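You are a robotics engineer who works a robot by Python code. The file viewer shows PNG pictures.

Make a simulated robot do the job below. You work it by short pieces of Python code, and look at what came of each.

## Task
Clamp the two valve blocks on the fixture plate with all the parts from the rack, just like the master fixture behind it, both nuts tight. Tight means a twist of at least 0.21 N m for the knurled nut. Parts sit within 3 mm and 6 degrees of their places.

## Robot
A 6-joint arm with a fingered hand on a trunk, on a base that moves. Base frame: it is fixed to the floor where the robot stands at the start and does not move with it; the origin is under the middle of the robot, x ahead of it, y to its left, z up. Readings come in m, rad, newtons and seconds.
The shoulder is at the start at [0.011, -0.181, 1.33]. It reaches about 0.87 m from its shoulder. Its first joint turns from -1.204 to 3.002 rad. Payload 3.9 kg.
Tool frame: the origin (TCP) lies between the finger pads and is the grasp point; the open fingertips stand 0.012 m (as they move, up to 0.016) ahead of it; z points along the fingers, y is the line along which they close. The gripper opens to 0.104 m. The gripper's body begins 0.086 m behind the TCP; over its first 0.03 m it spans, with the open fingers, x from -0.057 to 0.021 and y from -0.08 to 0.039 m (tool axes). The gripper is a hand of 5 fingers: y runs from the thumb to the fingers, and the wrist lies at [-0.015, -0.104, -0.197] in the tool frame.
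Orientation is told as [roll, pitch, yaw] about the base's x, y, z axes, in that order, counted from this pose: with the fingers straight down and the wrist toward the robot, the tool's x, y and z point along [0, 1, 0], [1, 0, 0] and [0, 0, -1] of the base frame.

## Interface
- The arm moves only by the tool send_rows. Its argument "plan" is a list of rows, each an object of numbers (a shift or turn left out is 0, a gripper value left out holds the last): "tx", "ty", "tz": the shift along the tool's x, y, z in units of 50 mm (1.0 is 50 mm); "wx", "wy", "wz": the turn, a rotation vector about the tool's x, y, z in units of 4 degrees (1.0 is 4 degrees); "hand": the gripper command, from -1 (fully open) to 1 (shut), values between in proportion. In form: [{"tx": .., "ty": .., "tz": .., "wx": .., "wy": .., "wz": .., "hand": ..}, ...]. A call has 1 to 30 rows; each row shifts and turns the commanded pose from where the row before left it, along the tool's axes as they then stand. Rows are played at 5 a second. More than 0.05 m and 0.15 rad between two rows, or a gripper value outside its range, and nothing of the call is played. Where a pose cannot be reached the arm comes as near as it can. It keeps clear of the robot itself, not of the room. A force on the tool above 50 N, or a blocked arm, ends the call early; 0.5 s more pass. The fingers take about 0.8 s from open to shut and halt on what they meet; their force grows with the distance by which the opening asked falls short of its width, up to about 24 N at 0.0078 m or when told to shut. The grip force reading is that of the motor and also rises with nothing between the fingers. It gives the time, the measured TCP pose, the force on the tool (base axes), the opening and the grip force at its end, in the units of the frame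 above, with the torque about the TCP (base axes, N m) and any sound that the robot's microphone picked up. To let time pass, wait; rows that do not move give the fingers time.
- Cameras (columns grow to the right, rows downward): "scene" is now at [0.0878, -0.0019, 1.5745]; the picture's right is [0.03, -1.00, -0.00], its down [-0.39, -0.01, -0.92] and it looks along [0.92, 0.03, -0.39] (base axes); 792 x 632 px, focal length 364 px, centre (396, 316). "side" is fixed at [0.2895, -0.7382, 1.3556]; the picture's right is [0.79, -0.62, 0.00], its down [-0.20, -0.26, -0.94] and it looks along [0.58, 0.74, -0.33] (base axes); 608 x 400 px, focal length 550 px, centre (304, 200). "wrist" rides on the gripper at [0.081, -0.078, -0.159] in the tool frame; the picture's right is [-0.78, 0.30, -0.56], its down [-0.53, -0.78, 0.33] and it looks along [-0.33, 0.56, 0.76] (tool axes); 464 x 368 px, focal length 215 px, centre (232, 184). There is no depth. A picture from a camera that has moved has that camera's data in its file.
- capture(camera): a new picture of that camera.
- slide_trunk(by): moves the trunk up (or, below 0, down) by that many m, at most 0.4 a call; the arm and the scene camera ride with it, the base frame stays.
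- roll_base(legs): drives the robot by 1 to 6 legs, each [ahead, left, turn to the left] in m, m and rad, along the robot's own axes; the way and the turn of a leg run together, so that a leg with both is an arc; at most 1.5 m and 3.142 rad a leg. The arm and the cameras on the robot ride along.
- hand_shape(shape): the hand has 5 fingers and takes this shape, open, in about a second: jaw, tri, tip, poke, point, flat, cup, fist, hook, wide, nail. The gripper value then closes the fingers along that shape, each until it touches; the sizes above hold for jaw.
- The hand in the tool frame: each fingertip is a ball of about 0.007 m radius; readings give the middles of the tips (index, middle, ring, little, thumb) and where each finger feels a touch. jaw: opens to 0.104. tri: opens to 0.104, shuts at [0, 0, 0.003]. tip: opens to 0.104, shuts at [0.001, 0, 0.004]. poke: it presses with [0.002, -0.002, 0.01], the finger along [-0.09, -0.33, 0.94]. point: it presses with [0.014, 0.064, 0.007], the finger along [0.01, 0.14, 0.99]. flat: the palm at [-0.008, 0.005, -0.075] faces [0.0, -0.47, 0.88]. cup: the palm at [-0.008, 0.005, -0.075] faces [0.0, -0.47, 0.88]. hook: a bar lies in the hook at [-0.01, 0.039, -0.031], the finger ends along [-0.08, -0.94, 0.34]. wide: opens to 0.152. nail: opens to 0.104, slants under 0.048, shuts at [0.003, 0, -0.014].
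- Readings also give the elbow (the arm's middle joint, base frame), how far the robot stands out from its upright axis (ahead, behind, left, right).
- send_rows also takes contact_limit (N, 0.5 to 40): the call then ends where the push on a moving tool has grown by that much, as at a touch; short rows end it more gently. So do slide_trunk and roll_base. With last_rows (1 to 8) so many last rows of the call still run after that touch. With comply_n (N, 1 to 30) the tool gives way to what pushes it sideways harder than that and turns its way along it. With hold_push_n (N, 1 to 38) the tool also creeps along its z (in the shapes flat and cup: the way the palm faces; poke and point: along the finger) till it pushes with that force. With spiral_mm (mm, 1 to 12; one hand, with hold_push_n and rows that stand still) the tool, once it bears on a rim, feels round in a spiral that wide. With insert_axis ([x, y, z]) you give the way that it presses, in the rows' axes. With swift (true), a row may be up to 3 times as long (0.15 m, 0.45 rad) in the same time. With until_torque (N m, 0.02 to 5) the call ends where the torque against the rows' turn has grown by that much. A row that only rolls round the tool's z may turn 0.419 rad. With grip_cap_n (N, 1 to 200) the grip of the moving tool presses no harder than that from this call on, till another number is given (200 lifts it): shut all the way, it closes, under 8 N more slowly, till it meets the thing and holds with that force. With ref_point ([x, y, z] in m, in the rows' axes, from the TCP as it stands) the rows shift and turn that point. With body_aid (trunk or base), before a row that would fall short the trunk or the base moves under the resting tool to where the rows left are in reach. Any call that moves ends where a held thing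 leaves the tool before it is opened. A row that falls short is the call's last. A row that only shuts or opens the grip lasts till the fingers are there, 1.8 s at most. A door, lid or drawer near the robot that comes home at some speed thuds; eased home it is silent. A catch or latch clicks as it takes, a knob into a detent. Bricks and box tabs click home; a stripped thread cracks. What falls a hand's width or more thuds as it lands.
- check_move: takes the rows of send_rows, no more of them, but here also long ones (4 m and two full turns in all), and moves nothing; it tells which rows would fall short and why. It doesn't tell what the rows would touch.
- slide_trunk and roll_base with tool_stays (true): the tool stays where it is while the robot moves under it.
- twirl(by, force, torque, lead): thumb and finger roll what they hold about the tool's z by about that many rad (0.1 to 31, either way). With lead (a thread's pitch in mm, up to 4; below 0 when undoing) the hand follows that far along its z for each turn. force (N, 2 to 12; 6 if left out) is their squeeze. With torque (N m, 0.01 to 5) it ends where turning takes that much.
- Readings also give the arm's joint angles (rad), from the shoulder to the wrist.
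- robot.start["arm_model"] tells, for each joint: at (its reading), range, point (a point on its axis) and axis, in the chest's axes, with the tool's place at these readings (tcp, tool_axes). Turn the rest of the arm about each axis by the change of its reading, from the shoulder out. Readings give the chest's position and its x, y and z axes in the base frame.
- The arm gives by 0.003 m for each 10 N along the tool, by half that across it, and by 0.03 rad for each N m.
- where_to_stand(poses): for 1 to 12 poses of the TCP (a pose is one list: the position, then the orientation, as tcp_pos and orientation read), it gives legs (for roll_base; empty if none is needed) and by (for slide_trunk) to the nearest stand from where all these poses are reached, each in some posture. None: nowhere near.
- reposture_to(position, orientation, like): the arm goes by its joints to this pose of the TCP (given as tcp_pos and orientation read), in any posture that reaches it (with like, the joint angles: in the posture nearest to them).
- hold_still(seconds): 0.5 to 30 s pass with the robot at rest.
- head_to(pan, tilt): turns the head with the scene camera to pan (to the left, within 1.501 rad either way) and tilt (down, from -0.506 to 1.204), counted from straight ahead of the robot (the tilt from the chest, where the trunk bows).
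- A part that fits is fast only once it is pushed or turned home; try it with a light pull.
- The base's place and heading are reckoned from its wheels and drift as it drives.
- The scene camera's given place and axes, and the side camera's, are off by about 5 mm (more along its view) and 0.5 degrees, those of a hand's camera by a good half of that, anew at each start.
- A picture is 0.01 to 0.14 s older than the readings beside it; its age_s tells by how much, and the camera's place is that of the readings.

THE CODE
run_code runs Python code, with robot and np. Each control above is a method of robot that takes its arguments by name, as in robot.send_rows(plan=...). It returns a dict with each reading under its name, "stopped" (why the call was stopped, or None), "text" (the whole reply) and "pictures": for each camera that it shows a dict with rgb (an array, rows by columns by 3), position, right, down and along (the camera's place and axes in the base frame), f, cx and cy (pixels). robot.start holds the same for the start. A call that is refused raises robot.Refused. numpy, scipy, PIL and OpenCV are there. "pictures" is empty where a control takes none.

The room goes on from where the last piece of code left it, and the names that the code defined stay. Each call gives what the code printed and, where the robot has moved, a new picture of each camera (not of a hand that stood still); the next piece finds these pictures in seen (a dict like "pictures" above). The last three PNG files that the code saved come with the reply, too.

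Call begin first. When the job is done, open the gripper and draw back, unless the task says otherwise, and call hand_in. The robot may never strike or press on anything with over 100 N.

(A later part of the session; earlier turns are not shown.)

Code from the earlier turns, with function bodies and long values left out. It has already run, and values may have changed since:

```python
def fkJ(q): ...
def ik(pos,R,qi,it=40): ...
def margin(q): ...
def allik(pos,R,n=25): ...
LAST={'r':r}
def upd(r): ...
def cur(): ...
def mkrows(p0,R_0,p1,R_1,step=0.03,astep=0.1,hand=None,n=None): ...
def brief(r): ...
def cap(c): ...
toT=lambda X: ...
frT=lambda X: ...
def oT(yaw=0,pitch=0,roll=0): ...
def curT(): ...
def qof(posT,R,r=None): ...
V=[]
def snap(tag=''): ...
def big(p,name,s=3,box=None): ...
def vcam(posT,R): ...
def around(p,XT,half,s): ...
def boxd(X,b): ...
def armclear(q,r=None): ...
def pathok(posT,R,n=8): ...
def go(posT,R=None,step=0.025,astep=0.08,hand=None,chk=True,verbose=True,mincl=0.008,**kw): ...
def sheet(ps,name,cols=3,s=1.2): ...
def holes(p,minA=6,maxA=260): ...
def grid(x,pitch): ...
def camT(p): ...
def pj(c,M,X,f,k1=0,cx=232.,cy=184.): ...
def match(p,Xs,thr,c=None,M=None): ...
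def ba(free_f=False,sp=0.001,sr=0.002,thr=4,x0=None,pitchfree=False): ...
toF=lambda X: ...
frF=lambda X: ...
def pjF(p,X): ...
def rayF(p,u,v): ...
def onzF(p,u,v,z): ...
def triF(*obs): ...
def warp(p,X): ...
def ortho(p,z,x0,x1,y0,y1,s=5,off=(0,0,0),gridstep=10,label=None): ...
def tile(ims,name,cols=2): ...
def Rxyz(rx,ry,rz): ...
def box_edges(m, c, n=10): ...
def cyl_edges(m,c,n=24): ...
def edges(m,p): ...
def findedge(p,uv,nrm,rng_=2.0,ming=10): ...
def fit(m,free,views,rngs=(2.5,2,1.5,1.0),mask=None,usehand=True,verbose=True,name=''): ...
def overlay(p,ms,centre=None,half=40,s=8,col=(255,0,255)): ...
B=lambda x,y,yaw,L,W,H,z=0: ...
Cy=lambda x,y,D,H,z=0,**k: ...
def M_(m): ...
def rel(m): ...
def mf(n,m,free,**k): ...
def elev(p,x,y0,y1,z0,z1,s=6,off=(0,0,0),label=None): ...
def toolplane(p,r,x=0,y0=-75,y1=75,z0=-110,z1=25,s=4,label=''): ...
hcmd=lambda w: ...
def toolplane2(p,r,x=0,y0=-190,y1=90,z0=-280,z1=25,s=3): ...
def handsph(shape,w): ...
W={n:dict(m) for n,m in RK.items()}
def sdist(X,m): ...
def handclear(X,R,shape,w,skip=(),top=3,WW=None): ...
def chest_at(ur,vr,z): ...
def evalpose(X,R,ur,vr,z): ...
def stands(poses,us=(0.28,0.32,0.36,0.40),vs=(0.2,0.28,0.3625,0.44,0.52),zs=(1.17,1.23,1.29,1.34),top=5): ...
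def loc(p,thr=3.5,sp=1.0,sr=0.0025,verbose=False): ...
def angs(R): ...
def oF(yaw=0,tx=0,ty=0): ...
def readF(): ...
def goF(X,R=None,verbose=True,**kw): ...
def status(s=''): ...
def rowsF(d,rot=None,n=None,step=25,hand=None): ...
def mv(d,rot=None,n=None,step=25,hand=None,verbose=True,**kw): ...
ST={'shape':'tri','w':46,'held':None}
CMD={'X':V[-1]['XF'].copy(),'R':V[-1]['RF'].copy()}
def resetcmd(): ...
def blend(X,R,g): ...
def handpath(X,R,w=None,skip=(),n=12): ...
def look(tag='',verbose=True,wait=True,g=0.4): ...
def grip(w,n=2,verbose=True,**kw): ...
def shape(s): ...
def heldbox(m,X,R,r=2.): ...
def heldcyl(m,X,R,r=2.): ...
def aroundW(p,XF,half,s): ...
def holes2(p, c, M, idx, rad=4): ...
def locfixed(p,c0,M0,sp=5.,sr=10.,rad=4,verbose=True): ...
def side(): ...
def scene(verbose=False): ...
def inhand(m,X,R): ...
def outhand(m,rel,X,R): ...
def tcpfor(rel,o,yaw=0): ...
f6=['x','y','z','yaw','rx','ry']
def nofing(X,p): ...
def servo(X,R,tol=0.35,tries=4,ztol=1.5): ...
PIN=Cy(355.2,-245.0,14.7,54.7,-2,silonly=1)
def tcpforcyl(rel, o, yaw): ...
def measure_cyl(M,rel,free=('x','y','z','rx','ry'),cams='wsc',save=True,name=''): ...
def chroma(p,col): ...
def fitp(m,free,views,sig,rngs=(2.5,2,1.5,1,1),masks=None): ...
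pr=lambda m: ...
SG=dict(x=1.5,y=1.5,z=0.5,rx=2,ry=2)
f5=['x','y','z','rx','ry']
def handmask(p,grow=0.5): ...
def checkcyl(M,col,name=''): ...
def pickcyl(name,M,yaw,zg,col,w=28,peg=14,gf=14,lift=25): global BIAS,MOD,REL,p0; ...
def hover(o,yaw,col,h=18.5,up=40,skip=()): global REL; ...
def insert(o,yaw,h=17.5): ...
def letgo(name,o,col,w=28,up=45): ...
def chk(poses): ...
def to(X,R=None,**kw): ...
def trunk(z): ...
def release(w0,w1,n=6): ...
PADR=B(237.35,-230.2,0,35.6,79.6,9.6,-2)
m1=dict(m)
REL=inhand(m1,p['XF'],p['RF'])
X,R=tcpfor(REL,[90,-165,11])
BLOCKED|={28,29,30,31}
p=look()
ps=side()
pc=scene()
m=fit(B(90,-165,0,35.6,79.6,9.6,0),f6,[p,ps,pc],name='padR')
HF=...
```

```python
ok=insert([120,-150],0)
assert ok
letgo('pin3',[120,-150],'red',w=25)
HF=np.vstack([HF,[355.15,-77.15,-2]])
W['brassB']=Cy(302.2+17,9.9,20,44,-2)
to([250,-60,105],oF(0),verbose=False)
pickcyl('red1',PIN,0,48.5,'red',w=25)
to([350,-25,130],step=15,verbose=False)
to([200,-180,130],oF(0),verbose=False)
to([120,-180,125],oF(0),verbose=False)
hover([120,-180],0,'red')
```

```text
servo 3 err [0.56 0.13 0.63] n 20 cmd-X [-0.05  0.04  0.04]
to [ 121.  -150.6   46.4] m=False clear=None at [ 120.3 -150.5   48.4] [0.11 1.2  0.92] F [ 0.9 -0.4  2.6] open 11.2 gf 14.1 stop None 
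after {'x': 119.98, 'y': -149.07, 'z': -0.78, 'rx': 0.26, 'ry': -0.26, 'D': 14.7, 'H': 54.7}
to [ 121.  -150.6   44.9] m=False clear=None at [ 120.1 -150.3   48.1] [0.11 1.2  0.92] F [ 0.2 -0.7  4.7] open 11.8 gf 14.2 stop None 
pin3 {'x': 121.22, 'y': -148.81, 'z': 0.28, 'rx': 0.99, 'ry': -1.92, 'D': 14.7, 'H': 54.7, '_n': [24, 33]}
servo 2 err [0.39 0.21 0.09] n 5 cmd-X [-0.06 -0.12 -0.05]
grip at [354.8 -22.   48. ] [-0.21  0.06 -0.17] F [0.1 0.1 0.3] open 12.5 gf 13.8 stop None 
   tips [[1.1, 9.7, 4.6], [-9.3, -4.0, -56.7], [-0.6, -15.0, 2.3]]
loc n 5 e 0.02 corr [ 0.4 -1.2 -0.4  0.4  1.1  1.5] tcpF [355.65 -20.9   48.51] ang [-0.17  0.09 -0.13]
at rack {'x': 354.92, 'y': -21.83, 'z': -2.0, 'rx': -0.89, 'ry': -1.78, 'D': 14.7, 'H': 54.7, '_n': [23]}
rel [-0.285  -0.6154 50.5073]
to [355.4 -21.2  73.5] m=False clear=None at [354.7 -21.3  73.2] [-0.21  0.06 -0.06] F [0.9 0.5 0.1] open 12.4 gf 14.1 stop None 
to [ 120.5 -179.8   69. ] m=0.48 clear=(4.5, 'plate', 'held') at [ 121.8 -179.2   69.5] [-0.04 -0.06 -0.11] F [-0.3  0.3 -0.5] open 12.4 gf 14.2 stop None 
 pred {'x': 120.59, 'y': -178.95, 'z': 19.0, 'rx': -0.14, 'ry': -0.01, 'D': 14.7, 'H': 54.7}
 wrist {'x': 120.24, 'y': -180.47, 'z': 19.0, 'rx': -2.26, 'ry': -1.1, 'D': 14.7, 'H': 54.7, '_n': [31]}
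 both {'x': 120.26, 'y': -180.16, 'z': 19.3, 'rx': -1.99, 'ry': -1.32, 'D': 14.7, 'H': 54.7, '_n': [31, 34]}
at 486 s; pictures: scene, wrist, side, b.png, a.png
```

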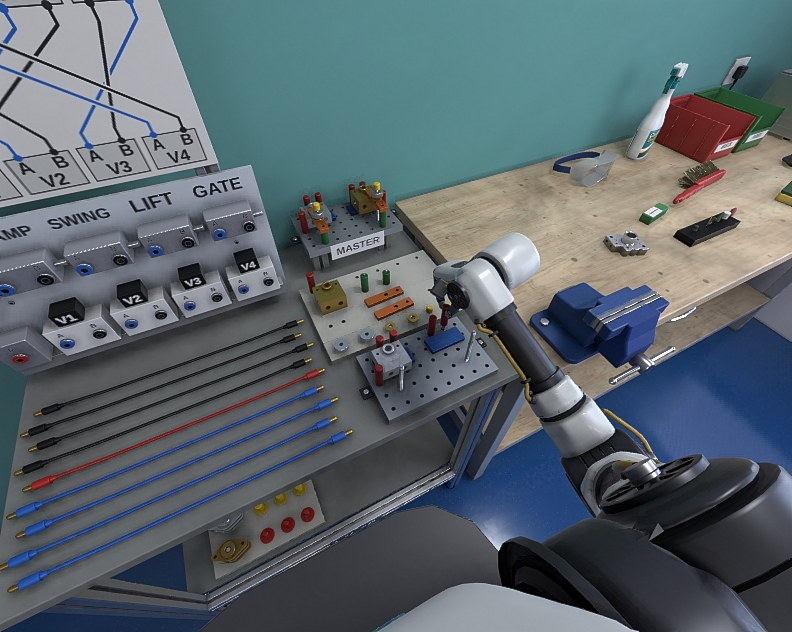

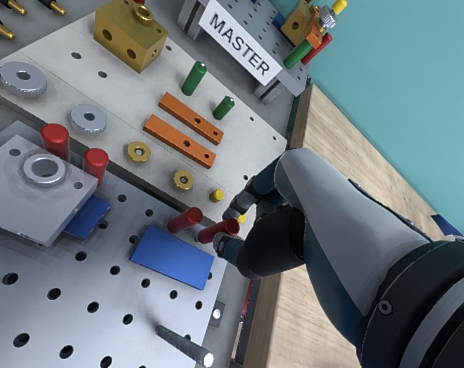

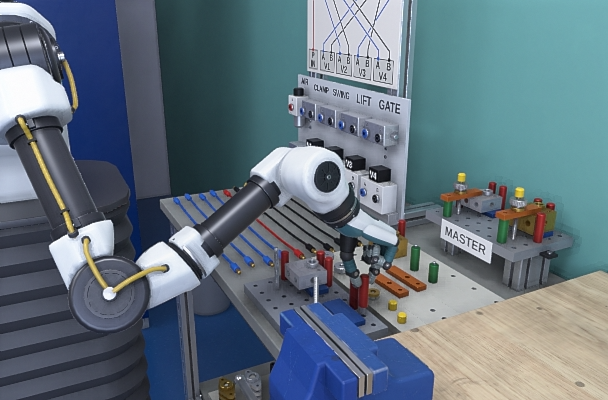

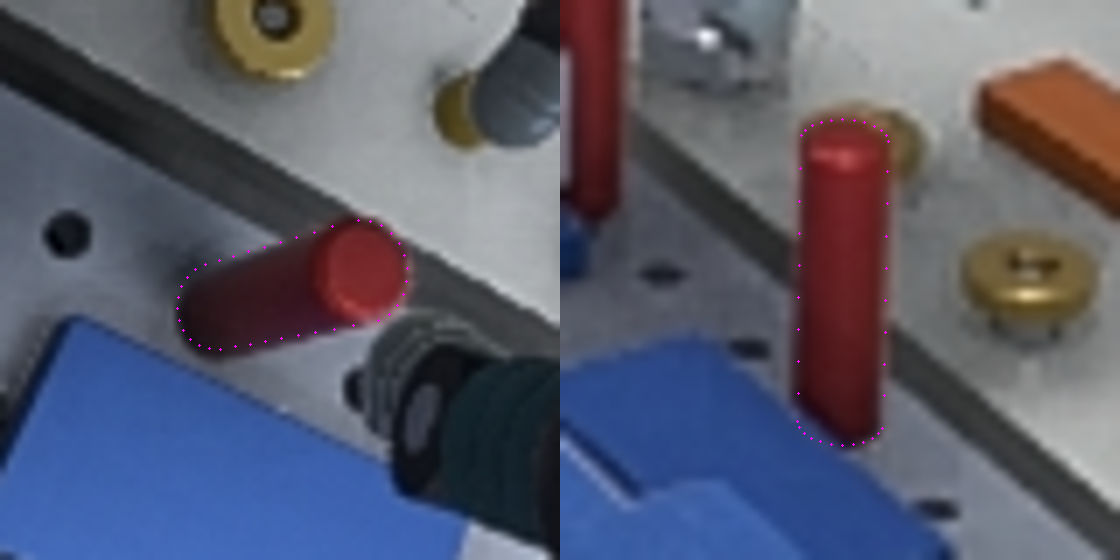

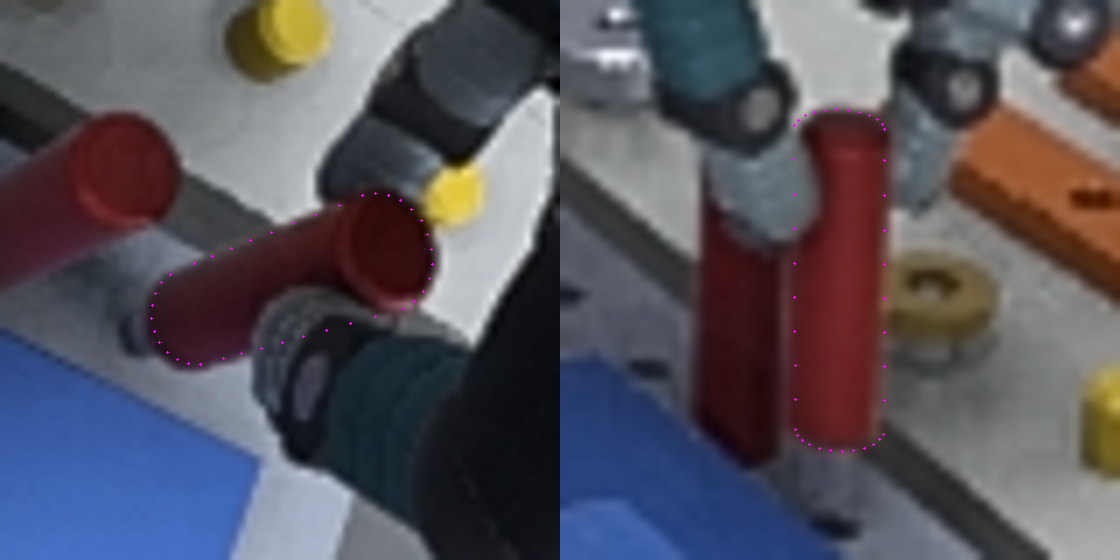

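```python
ok=insert([120,-180],0)
assert ok
letgo('pin4',[120,-180],'red',w=25)
HF=np.vstack([HF,[355.15,-21.15,-2]])
to([250,-30,105],oF(5),verbose=False)
pickcyl('red0',PIN,8,48.5,'red',w=25)
to([350,30,130],step=15,verbose=False)
to([200,-180,135],oF(0),verbose=False)
trunk(1.33)
to([100,-210,135],oF(0),verbose=False)
hover([60,-210],0,'red',up=35)
```

```text
servo 3 err [0.75 0.6  0.08] n 23 cmd-X [0.11 0.17 0.  ]
to [ 121.4 -180.    47.8] m=False clear=None at [ 121.3 -180.2   64.3] [-0.06  1.32  0.74] F [0.2 0.4 0. ] open 12.5 gf 14.0 stop stopped in row 6: the force on the tool changed by as much as was asked; the commanded pose now lies on the row's line, as far along as the tool got 
after {'x': 120.07, 'y': -179.45, 'z': 13.6, 'rx': 0.04, 'ry': 0.02, 'D': 14.7, 'H': 54.7}
Traceback (most recent call last):
  File "code71", line 3, in <module>
    assert ok
           ^^
AssertionError
at 492 s; pictures: scene, wrist, side
```

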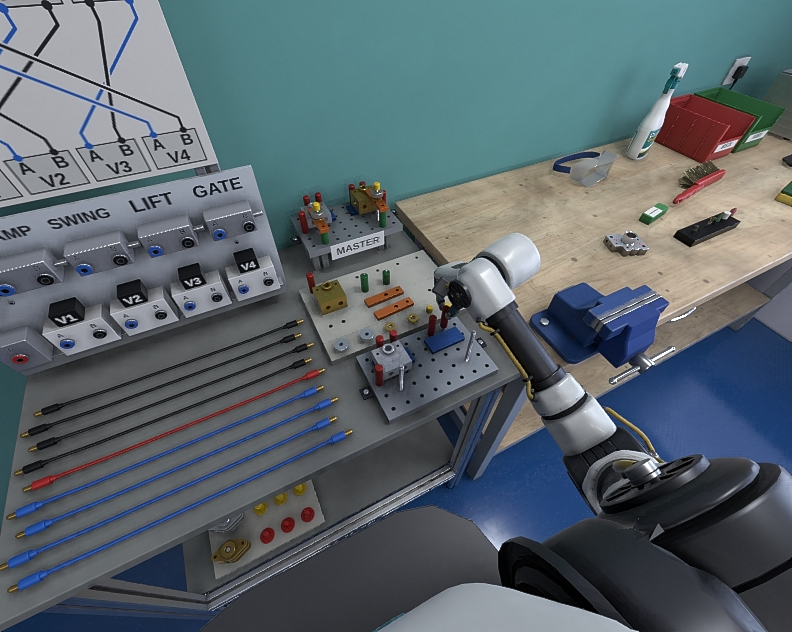

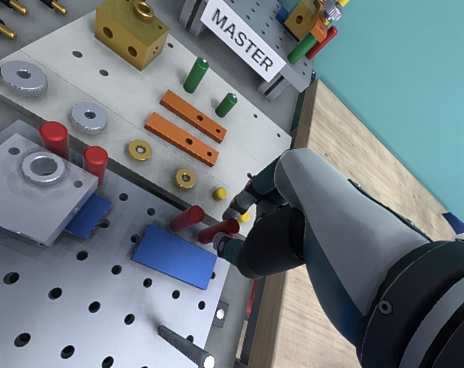

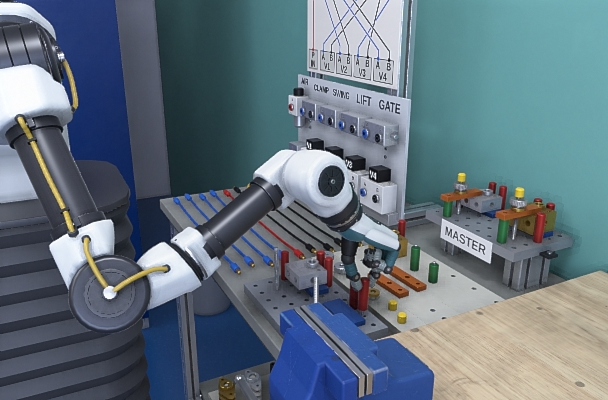

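```python
p=V[-1];ps=side()
m0=outhand(MOD,REL,p['XF'],p['RF'])
print(pr(fitp(m0,f5,[p,ps],SG,masks=handmask(p))))
X,R=tcpforcyl(REL,[119.8,-180.3,16],0);R=Rxyz(-0.6,-0.4,0)@R;X=np.array([119.8,-180.3,16])-R@REL[0]
CMD['X'],CMD['R']=p['XF'].copy(),p['RF'].copy()
to(X,R,chk=False,verbose=False);p=servo(X,R,tries=5)
r=to(X-[0,0,18.5],R,chk=False,step=1.5,contact_limit=3)
p=look(g=0,verbose=False);m=outhand(MOD,REL,p['XF'],p['RF']);print('after',pr(m))
```

```text
{'x': 118.2, 'y': -179.25, 'z': 14.2, 'rx': 0.67, 'ry': 2.25, 'D': 14.7, 'H': 54.7, '_n': [32, 33]}
servo 3 err [-0.3  -0.18  0.27] n 21 cmd-X [-0.05 -0.05  0.03]
to [ 120.8 -179.8   47.8] m=False clear=None at [ 120.6 -181.    63.9] [-0.04  0.75  0.52] F [-0.1 -0.1  1. ] open 11.9 gf 13.9 stop stopped in row 5: the force on the tool changed by as much as was asked; the commanded pose now lies on the row's line, as far along as the tool got 
after {'x': 119.67, 'y': -180.61, 'z': 13.55, 'rx': -0.39, 'ry': -0.16, 'D': 14.7, 'H': 54.7}
at 499 s; pictures: scene, wrist, side
```

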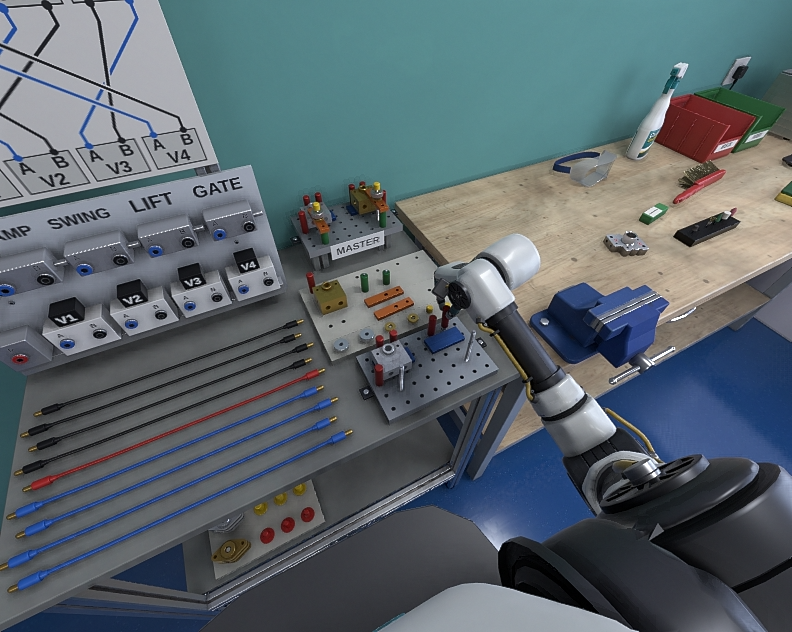

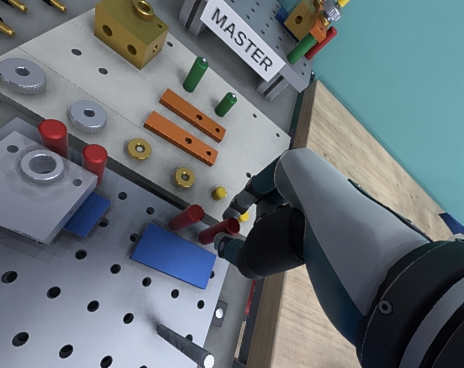

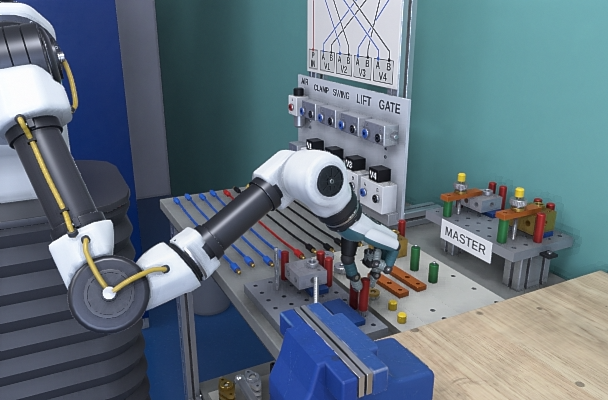

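```python
to(CMD['X']+[0,0,2.5],chk=False)
p=look(g=0.5);ps=side();pc=scene()
m0=outhand(MOD,REL,p['XF'],p['RF']);print(pr(m0))
for vs in ([p,ps],[p,ps,pc],[chroma(v,'red') for v in (p,ps)],[chroma(v,'red') for v in (p,ps,pc)]):
    print(pr(fitp(m0,f5,vs,SG,masks=handmask(p))))
ideal=[dict(MOD,x=120,y=-180,z=m0['z']),Cy(120,-180,7,0.01,0),Cy(120,-180,6.5,14,m0['z']-14,silonly=1)]
tile([overlay(p,ideal,half=30,s=10),overlay(ps,ideal,[120,-180,30],half=30,s=10),overlay(pc,ideal,[120,-180,30],half=25,s=12)],'a.png',3)
```

```text
to [ 120.6 -181.    66.4] m=False clear=None at [ 120.3 -179.3   65.9] [-0.04  0.75  0.52] F [ 0.2 -0.2 -0.6] open 12.6 gf 6.3 stop None 
loc n 20 e 0.06 corr [ 0.1 -0.1 -1.2  0.2 -0.4 -0.8] tcpF [ 120.57 -179.76   65.67] ang [-0.01  0.77  0.52]
{'x': 119.3, 'y': -180.1, 'z': 15.34, 'rx': -0.43, 'ry': -0.13, 'D': 14.7, 'H': 54.7}
{'x': 116.54, 'y': -179.91, 'z': 15.79, 'rx': 0.16, 'ry': 3.56, 'D': 14.7, 'H': 54.7, '_n': [32, 34]}
{'x': 116.57, 'y': -179.89, 'z': 15.78, 'rx': 0.13, 'ry': 3.51, 'D': 14.7, 'H': 54.7, '_n': [32, 34, 31]}
{'x': 118.25, 'y': -180.71, 'z': 15.34, 'rx': -1.12, 'ry': 0.8, 'D': 14.7, 'H': 54.7, '_n': [28, 34]}
{'x': 118.05, 'y': -181.23, 'z': 15.65, 'rx': -1.88, 'ry': 0.89, 'D': 14.7, 'H': 54.7, '_n': [31, 34, 28]}
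at 500 s; pictures: scene, wrist, side, a.png
```

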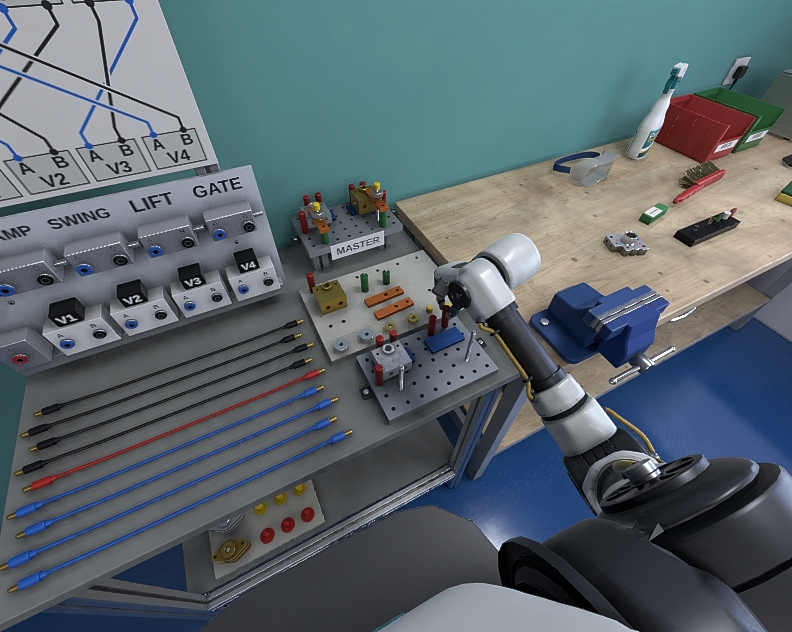

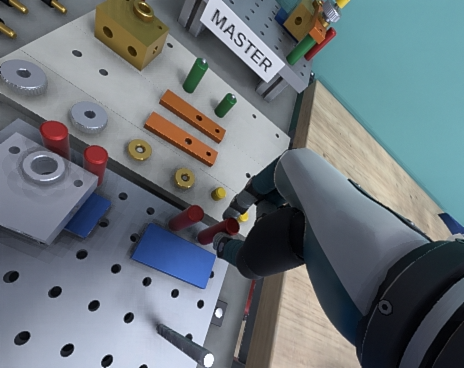

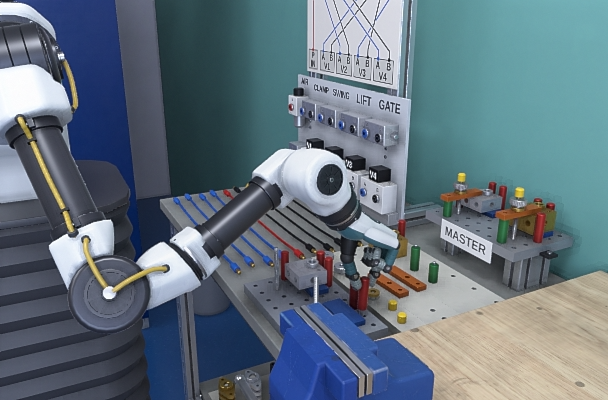

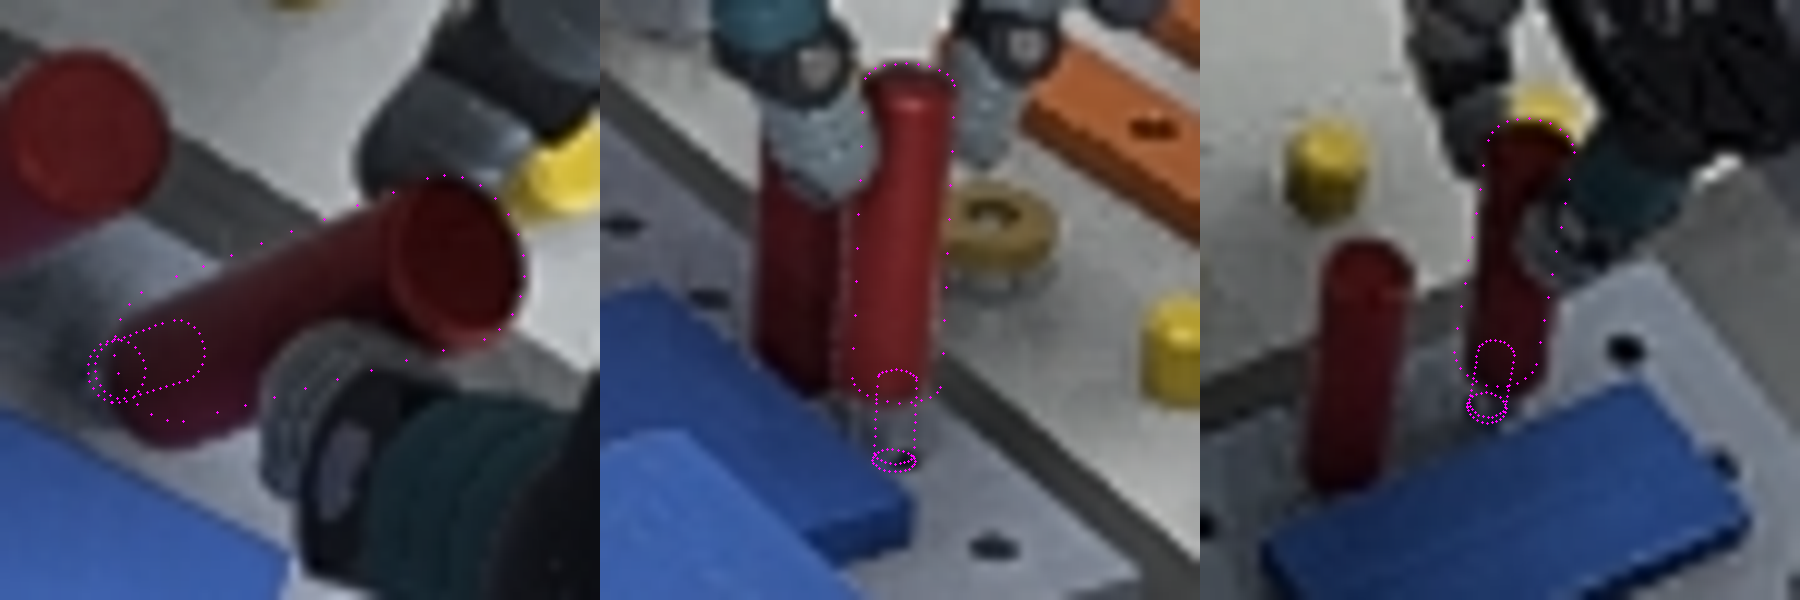

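```python
def refit(cams='ws',sg=None,show=True):
    global REL
    p=look(g=0.4,verbose=False);vs=[p]+([side()] if 's' in cams else [])+([scene()] if 'c' in cams else [])
    m0=outhand(MOD,REL,p['XF'],p['RF'])
    m=fitp(m0,f5 if 'D' in MOD else f6,vs,sg or dict(x=2.5,y=2.5,z=0.7,rx=3,ry=3,yaw=2),rngs=(3.5,2.5,2,1.5,1,1),masks=handmask(p))
    print(' pred',pr(m0),'\n fit ',pr(m),'gf',LAST['r']['grasp_force'])
    if show: tile([overlay(v,[m],half=(40 if v is p else 28),s=(7 if v is p else 10)) for v in vs],'a.png',len(vs))
    REL=inhand(m,p['XF'],p['RF']);return m
refit('wsc')
X,R=tcpforcyl(REL,[120,-180,17],0);print(angs(R));to(X,R,chk=False)
refit('wsc')
ok=insert([120,-180],0,h=16.5);print(ok)
```

```text
pred {'x': 119.3, 'y': -180.14, 'z': 15.34, 'rx': -0.42, 'ry': -0.13, 'D': 14.7, 'H': 54.7} 
 fit  {'x': 116.56, 'y': -179.9, 'z': 15.8, 'rx': 0.17, 'ry': 3.52, 'D': 14.7, 'H': 54.7, '_n': [32, 34, 31]} gf 6.2
[ 0.02  0.62 -3.  ]
to [ 121.  -179.8   67. ] m=False clear=None at [ 120.1 -178.    67.8] [ 0.05  0.57 -3.04] F [ 0.4 -0.4 -0.3] open 12.6 gf 6.5 stop None 
 pred {'x': 119.85, 'y': -179.76, 'z': 16.99, 'rx': -0.07, 'ry': -0.13, 'D': 14.7, 'H': 54.7} 
 fit  {'x': 120.23, 'y': -180.33, 'z': 16.75, 'rx': -0.37, 'ry': -0.48, 'D': 14.7, 'H': 54.7, '_n': [32, 36, 31]} gf 6.8
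servo 2 err [ 0.23 -0.15 -0.18] n 15 cmd-X [0.01 0.08 0.06]
to [ 120.9 -179.5   47.8] m=False clear=None at [ 120.4 -179.7   49.3] [ 0.    0.92 -2.64] F [-0.2 -0.7  0.3] open 12.1 gf 8.4 stop stopped in row 13: the force on the tool changed by as much as was asked; the commanded pose now lies on the row's line, as far along as the tool got 
after {'x': 119.95, 'y': -179.75, 'z': -0.19, 'rx': 0.0, 'ry': -0.11, 'D': 14.7, 'H': 54.7}
to [ 120.4 -179.7   47.8] m=False clear=None at [ 121.3 -178.    48.7] [ 0.01  0.92 -2.75] F [ 0.3 -0.3  2.8] open 11.8 gf 13.9 stop None 
True
at 509 s; pictures: scene, wrist, side, a.png
```

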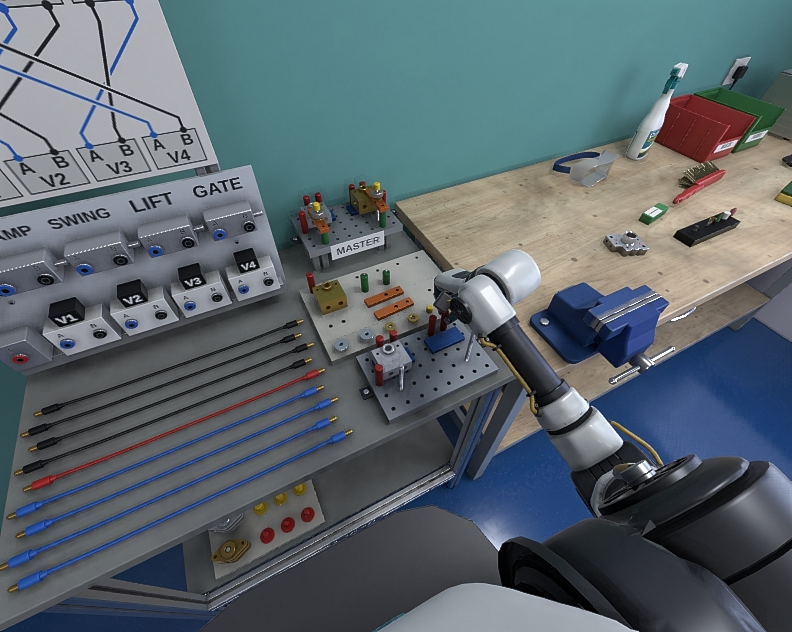

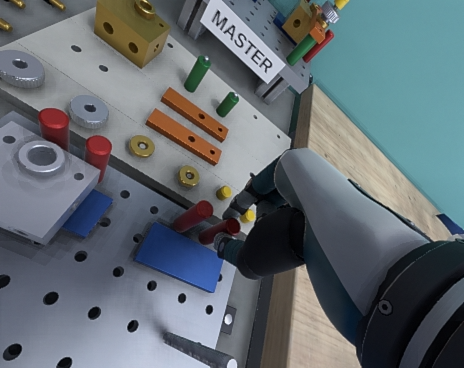

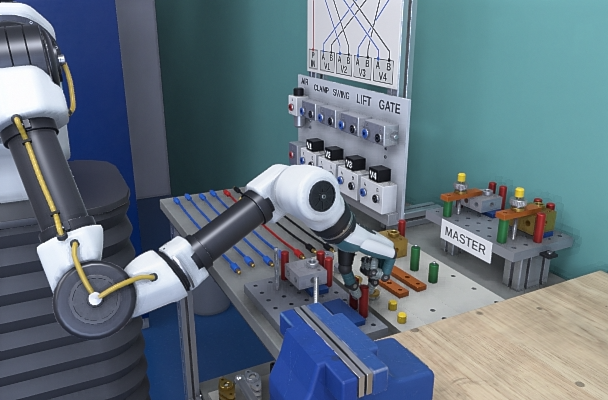

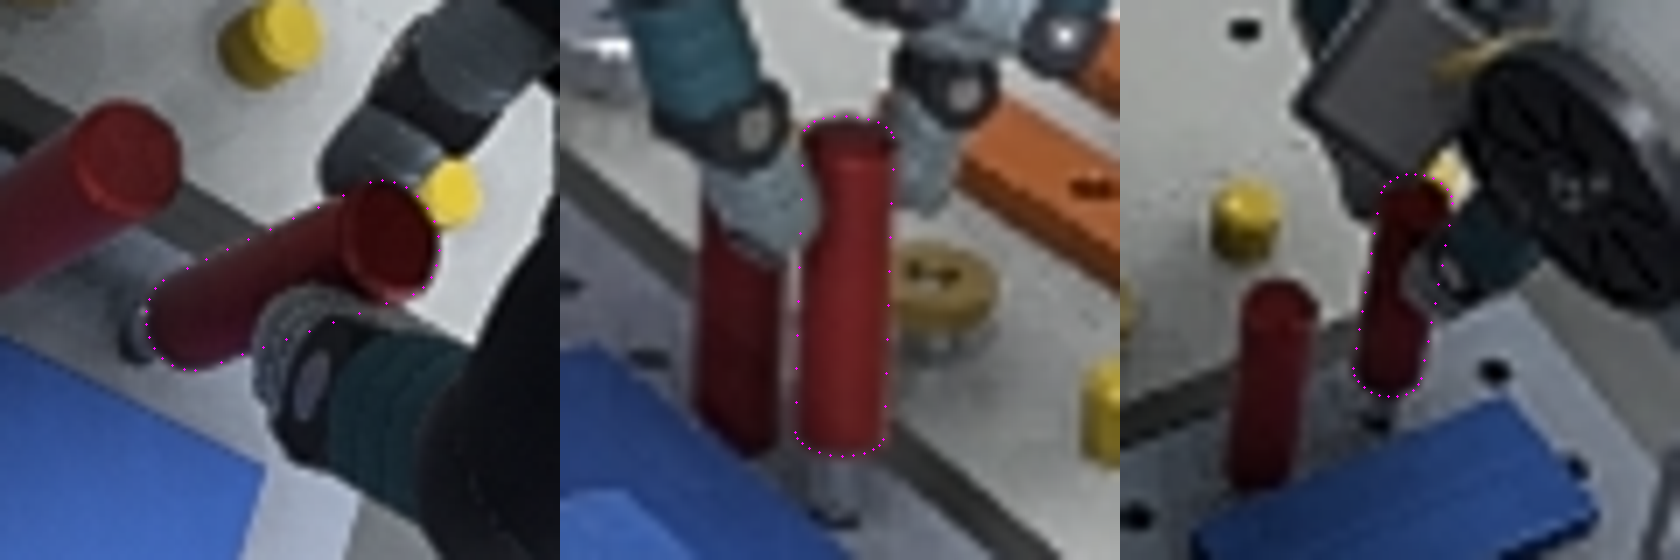

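```python
def checkcyl(M,col,name=''):
    p=look(verbose=False);ps=side()
    m=fitp(M,f5,[p,ps],dict(x=2,y=2,z=2,rx=3,ry=3),masks=handmask(p));print(name,pr(m))
    tile([overlay(p,[m],half=40,s=7),overlay(ps,[m],half=28,s=10)],'b.png',2);return m
def hover(o,yaw,col,h=18.5,up=40,skip=(),cams='ws'):
    X,R=tcpforcyl(REL,[o[0],o[1],h],yaw)
    to(X+[0,0,up],R,verbose=False,skip=skip);look(verbose=False);to(X,R,step=12,skip=skip)
    return refit(cams)
letgo('pin4',[120,-180],'red',w=25)
HF=np.vstack([HF,[355.15,-21.15,-2]])
to([250,-30,105],oF(5),verbose=False)
pickcyl('red0',PIN,8,48.5,'red',w=25)
to([350,30,130],step=15,verbose=False)
to([200,-180,135],oF(0),verbose=False)
trunk(1.33)
to([100,-210,135],oF(0),verbose=False)
hover([60,-210],0,'red',up=35)
```

```text
pin4 {'x': 119.59, 'y': -179.87, 'z': 0.4, 'rx': 0.07, 'ry': -0.03, 'D': 14.7, 'H': 54.7, '_n': [40, 35]}
servo 3 err [-0.34  0.08  1.26] n 4 cmd-X [ 0.02  0.02 -0.01]
grip at [355.4  35.1  48.4] [ 7.64 -0.09 -0.19] F [ 0.1 -0.   0.1] open 14.6 gf 14.4 stop None 
   tips [[1.5, 11.0, 2.5], [-8.6, -3.0, -58.0], [-0.5, -13.9, 1.8]]
loc n 3 e 0.03 corr [ 0.   1.2  0.3 -0.2 -0.2 -0.5] tcpF [355.38  34.34  48.85] ang [ 7.57 -0.01 -0.35]
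at rack {'x': 355.27, 'y': 34.16, 'z': -2.0, 'rx': -0.69, 'ry': -1.47, 'D': 14.7, 'H': 54.7, '_n': [33]}
rel [ 0.6345 -0.4567 50.8525]
to [355.2  34.9  73.5] m=False clear=None at [355.2  35.2  73.4] [ 7.64 -0.09 -0.19] F [-0.3 -0.4 -0.2] open 14.6 gf 13.5 stop None 
trunk [0.4407, 0.2753, 1.3309] None shift [-0.3  0.7  0.6]
to [  60.2 -210.6   69.4] m=0.42 clear=(4.5, 'plate', 'held') at [  60.  -210.1   69.7] [-0.1  -0.29 -0.4 ] F [-0.3 -0.2 -0.5] open 13.9 gf 14.3 stop None 
 pred {'x': 59.79, 'y': -210.88, 'z': 18.26, 'rx': -0.21, 'ry': -0.05, 'D': 14.7, 'H': 54.7} 
 fit  {'x': 58.03, 'y': -207.04, 'z': 18.37, 'rx': 1.38, 'ry': 1.82, 'D': 14.7, 'H': 54.7, '_n': [30, 19]} gf 14.0
at 539 s; pictures: scene, wrist, side, b.png, a.png
```

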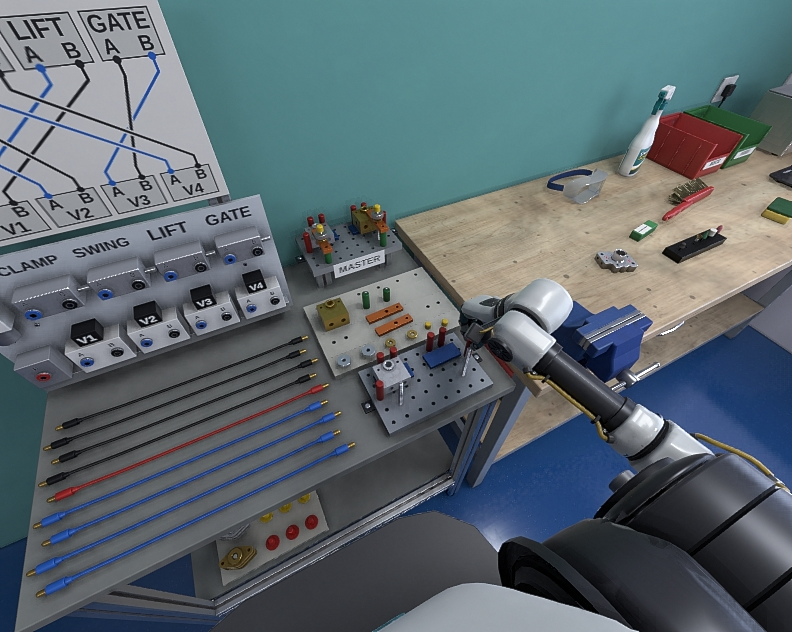

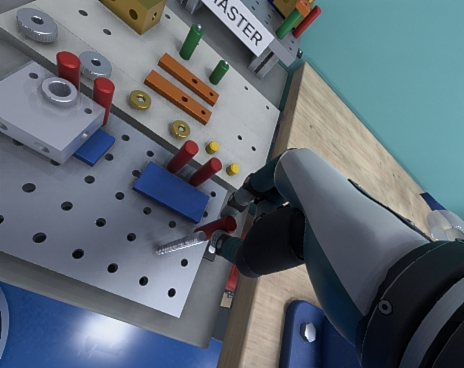

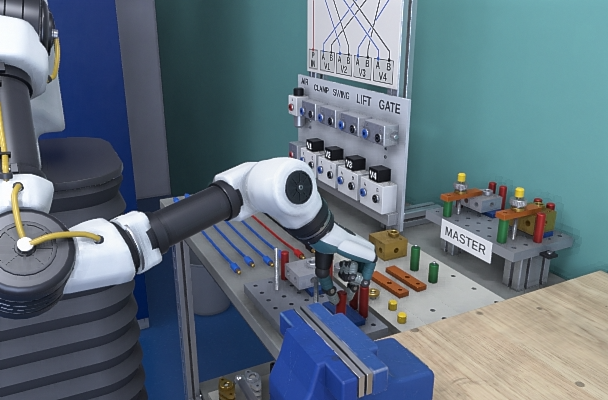

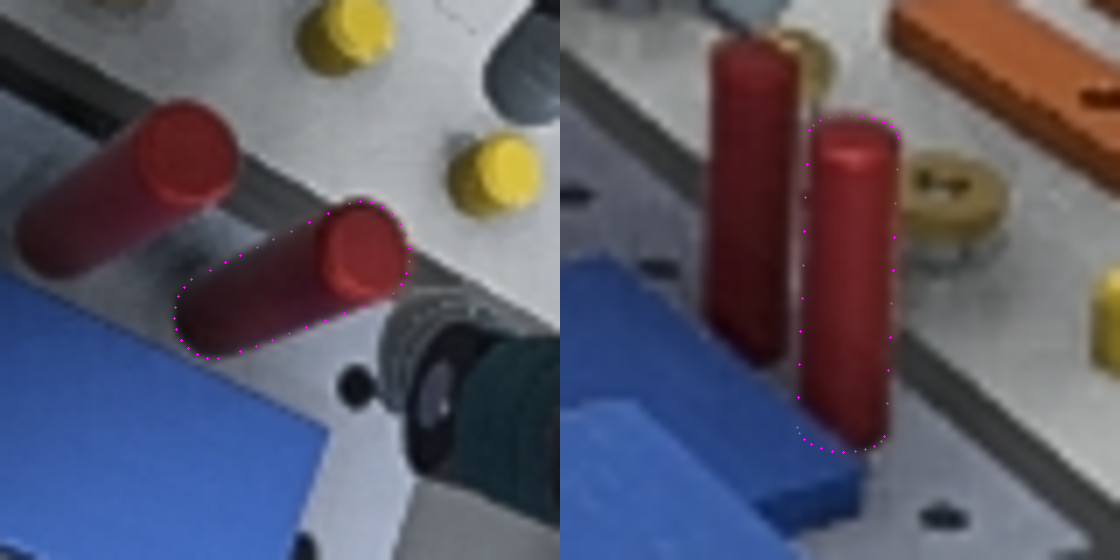

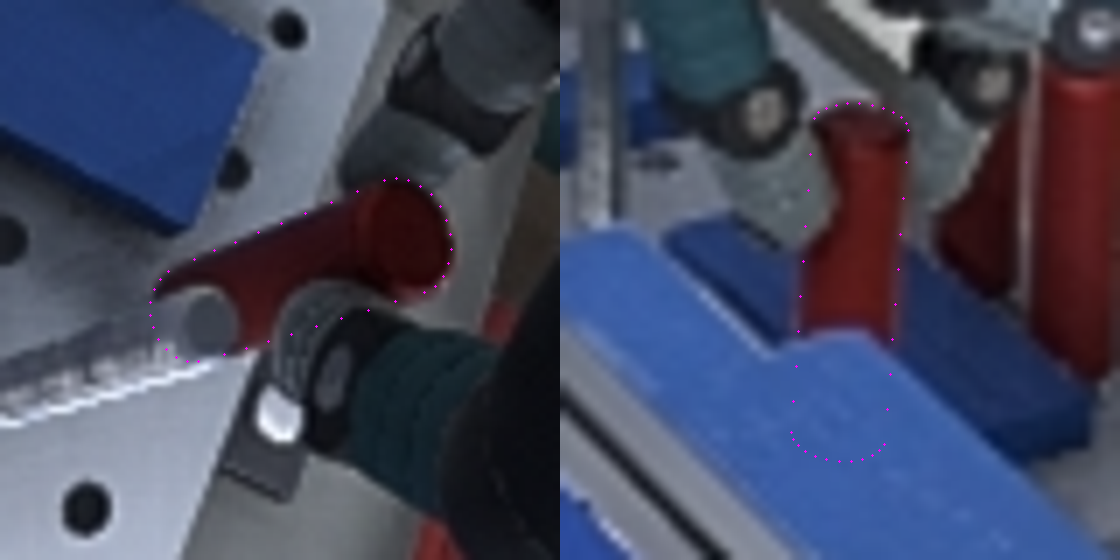

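```python
r=LAST['r'];print(r['touch'],r['fingertips'][0],r['fingertips'][4],REL[0])
to(CMD['X']+[22,0,14])
refit('wsc');print(REL[0])
r=LAST['r'];print(r['touch'],r['fingertips'][0],r['fingertips'][4])
```

```text
[[0.0034, 0.0071, 0.0039], None, None, None, [0.0029, -0.0078, 0.0014]] [0.0031, 0.011, 0.0036] [0.0024, -0.0132, 0.0022] [ 4.4654 -2.226  50.7022]
Traceback (most recent call last):
  File "code76", line 3, in <module>
    to(CMD['X']+[22,0,14])
    ~~^^^^^^^^^^^^^^^^^^^^
  File "code56", line 9, in to
    r=_to(X,R,**kw)
  File "code35", line 25, in to
    if hc[0]<minc: raise Exception('hand clearance %s %s'%(X,hc))
                   ^^^^^^^^^^^^^^^^^^^^^^^^^^^^^^^^^^^^^^^^^^^^^^
Exception: hand clearance [  82.032  -210.8164   83.2913] (0.6, 'padR', 'held')
at 539 s; pictures: scene, wrist, side
```

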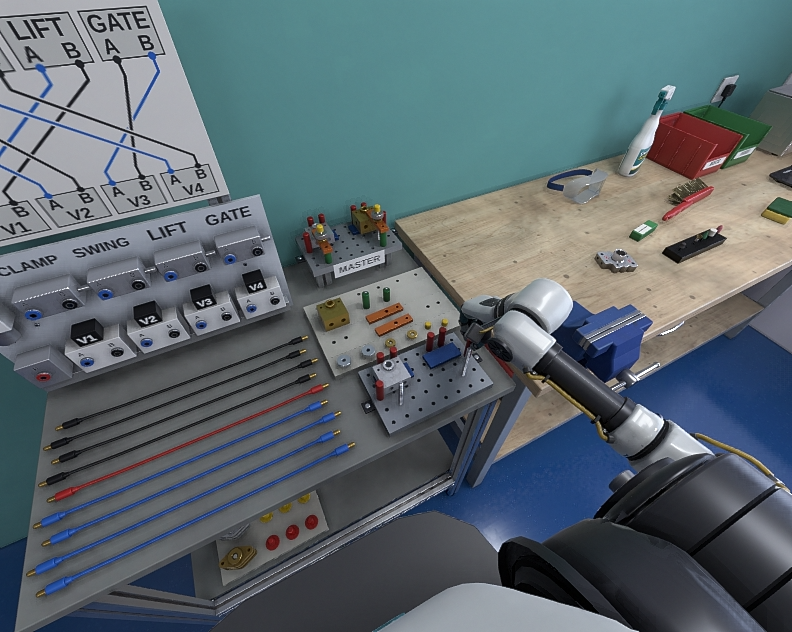

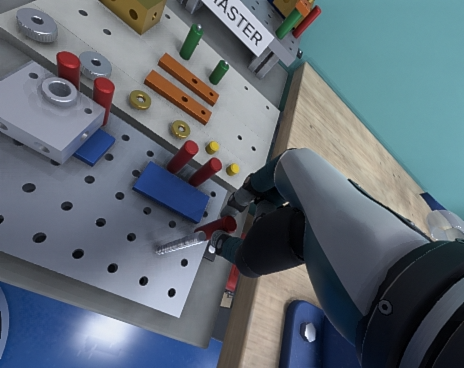

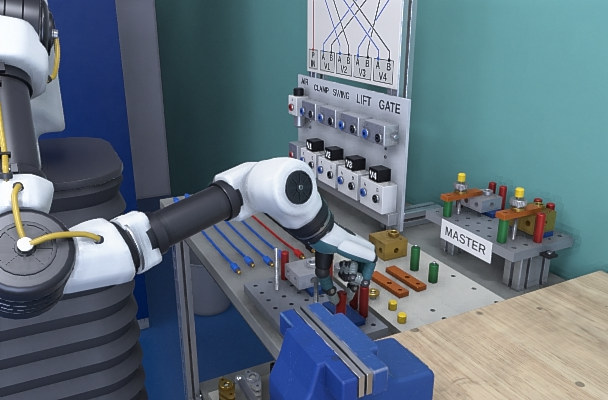

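```python
to(CMD['X']+[0,0,16]);to(CMD['X']+[20,0,0])
refit('wsc');print(REL[0])
r=LAST['r'];print(r['touch'],r['fingertips'][0],r['fingertips'][4])
```

```text
to [  60.  -210.8   85.3] m=0.44 clear=(5.8, 'plate', 'held') at [  59.9 -212.3   83.7] [-0.1  -0.29 -0.4 ] F [ 0.3 -0.6 -0.2] open 13.9 gf 14.3 stop None 
to [  80.  -211.    85.1] m=0.46 clear=(10.2, 'padR', 'held') at [  80.6 -209.    84.8] [-0.04 -0.17 -0.29] F [ 0.9 -0.9 -0.6] open 13.9 gf 14.5 stop None 
 pred {'x': 78.99, 'y': -205.76, 'z': 33.96, 'rx': 1.36, 'ry': 1.84, 'D': 14.7, 'H': 54.7} 
 fit  {'x': 78.95, 'y': -206.1, 'z': 33.98, 'rx': 0.93, 'ry': 1.9, 'D': 14.7, 'H': 54.7, '_n': [33, 32, 33]} gf 14.1
[ 4.1313 -2.2669 50.6888]
[[0.0029, 0.0057, 0.0037], None, None, None, [0.0025, -0.008, 0.0014]] [0.0031, 0.011, 0.0036] [0.0024, -0.0132, 0.0022]
at 541 s; pictures: scene, wrist, side, a.png
```

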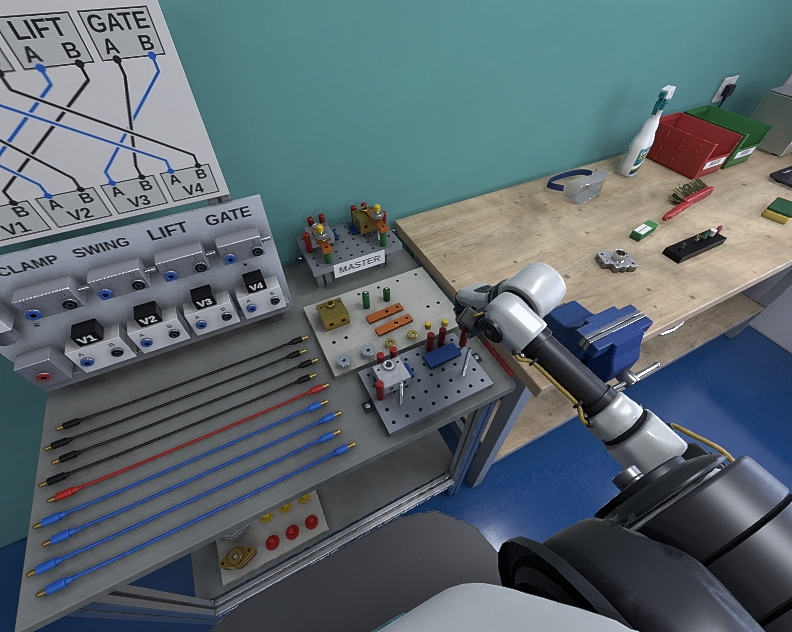

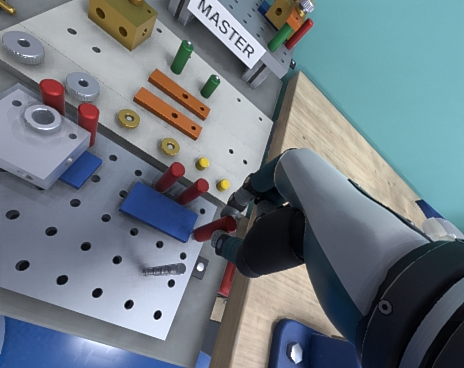

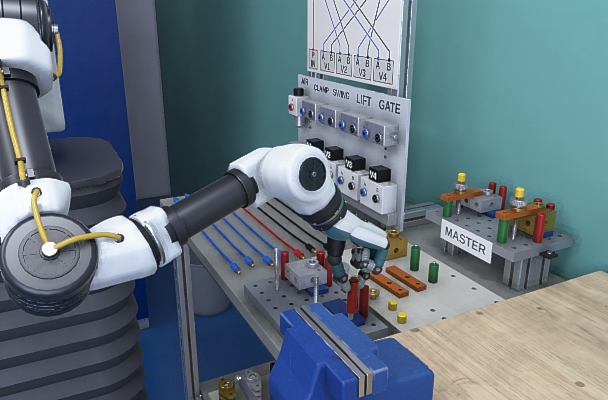

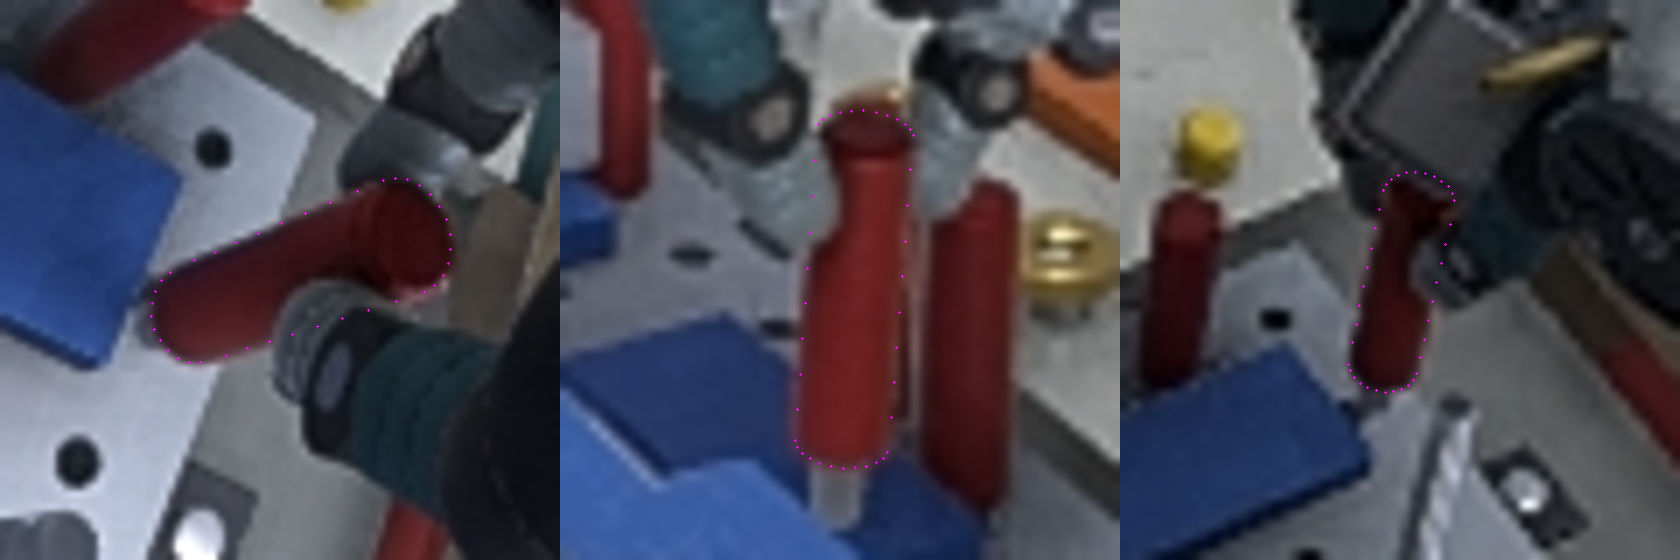

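```python
ST['held']=heldcyl(Cy(0,0,15,69,-14),-(oF(0)@REL[0]),oF(0))
X,R=tcpforcyl(REL,[60,-210,34],0);to(X,R)
X,R=tcpforcyl(REL,[60,-210,18.5],0);to(X,R,step=10,minc=1)
ok=insert([60,-210],0)
if ok: letgo('pin5',[60,-210],'red',w=27,up=55)
```

```text
to [  60.3 -213.1   84.8] m=0.44 clear=(10.1, 'padR', 'held') at [  60.  -215.4   84.7] [-0.2  -1.1  -2.29] F [-0.7  0.6 -0.9] open 13.9 gf 14.1 stop None 
to [  60.3 -213.1   69.3] m=0.44 clear=(4.3, 'plate', 'held') at [  61.5 -214.6   69.7] [-0.19 -1.1  -2.17] F [-1.  -0.3 -0.7] open 13.9 gf 14.0 stop None 
servo 1 err [0.25 0.04 0.51] n 24 cmd-X [ 0.04 -0.    0.  ]
to [  60.3 -213.1   48.3] m=False clear=None at [  60.4 -213.2   64.6] [ 0.31 -1.25 -2.53] F [ 0.1 -0.3  1.4] open 14.0 gf 14.0 stop stopped in row 6: the force on the tool changed by as much as was asked; the commanded pose now lies on the row's line, as far along as the tool got 
after {'x': 60.44, 'y': -209.85, 'z': 13.78, 'rx': -0.03, 'ry': -0.39, 'D': 14.7, 'H': 54.7}
at 547 s; pictures: scene, wrist, side
```

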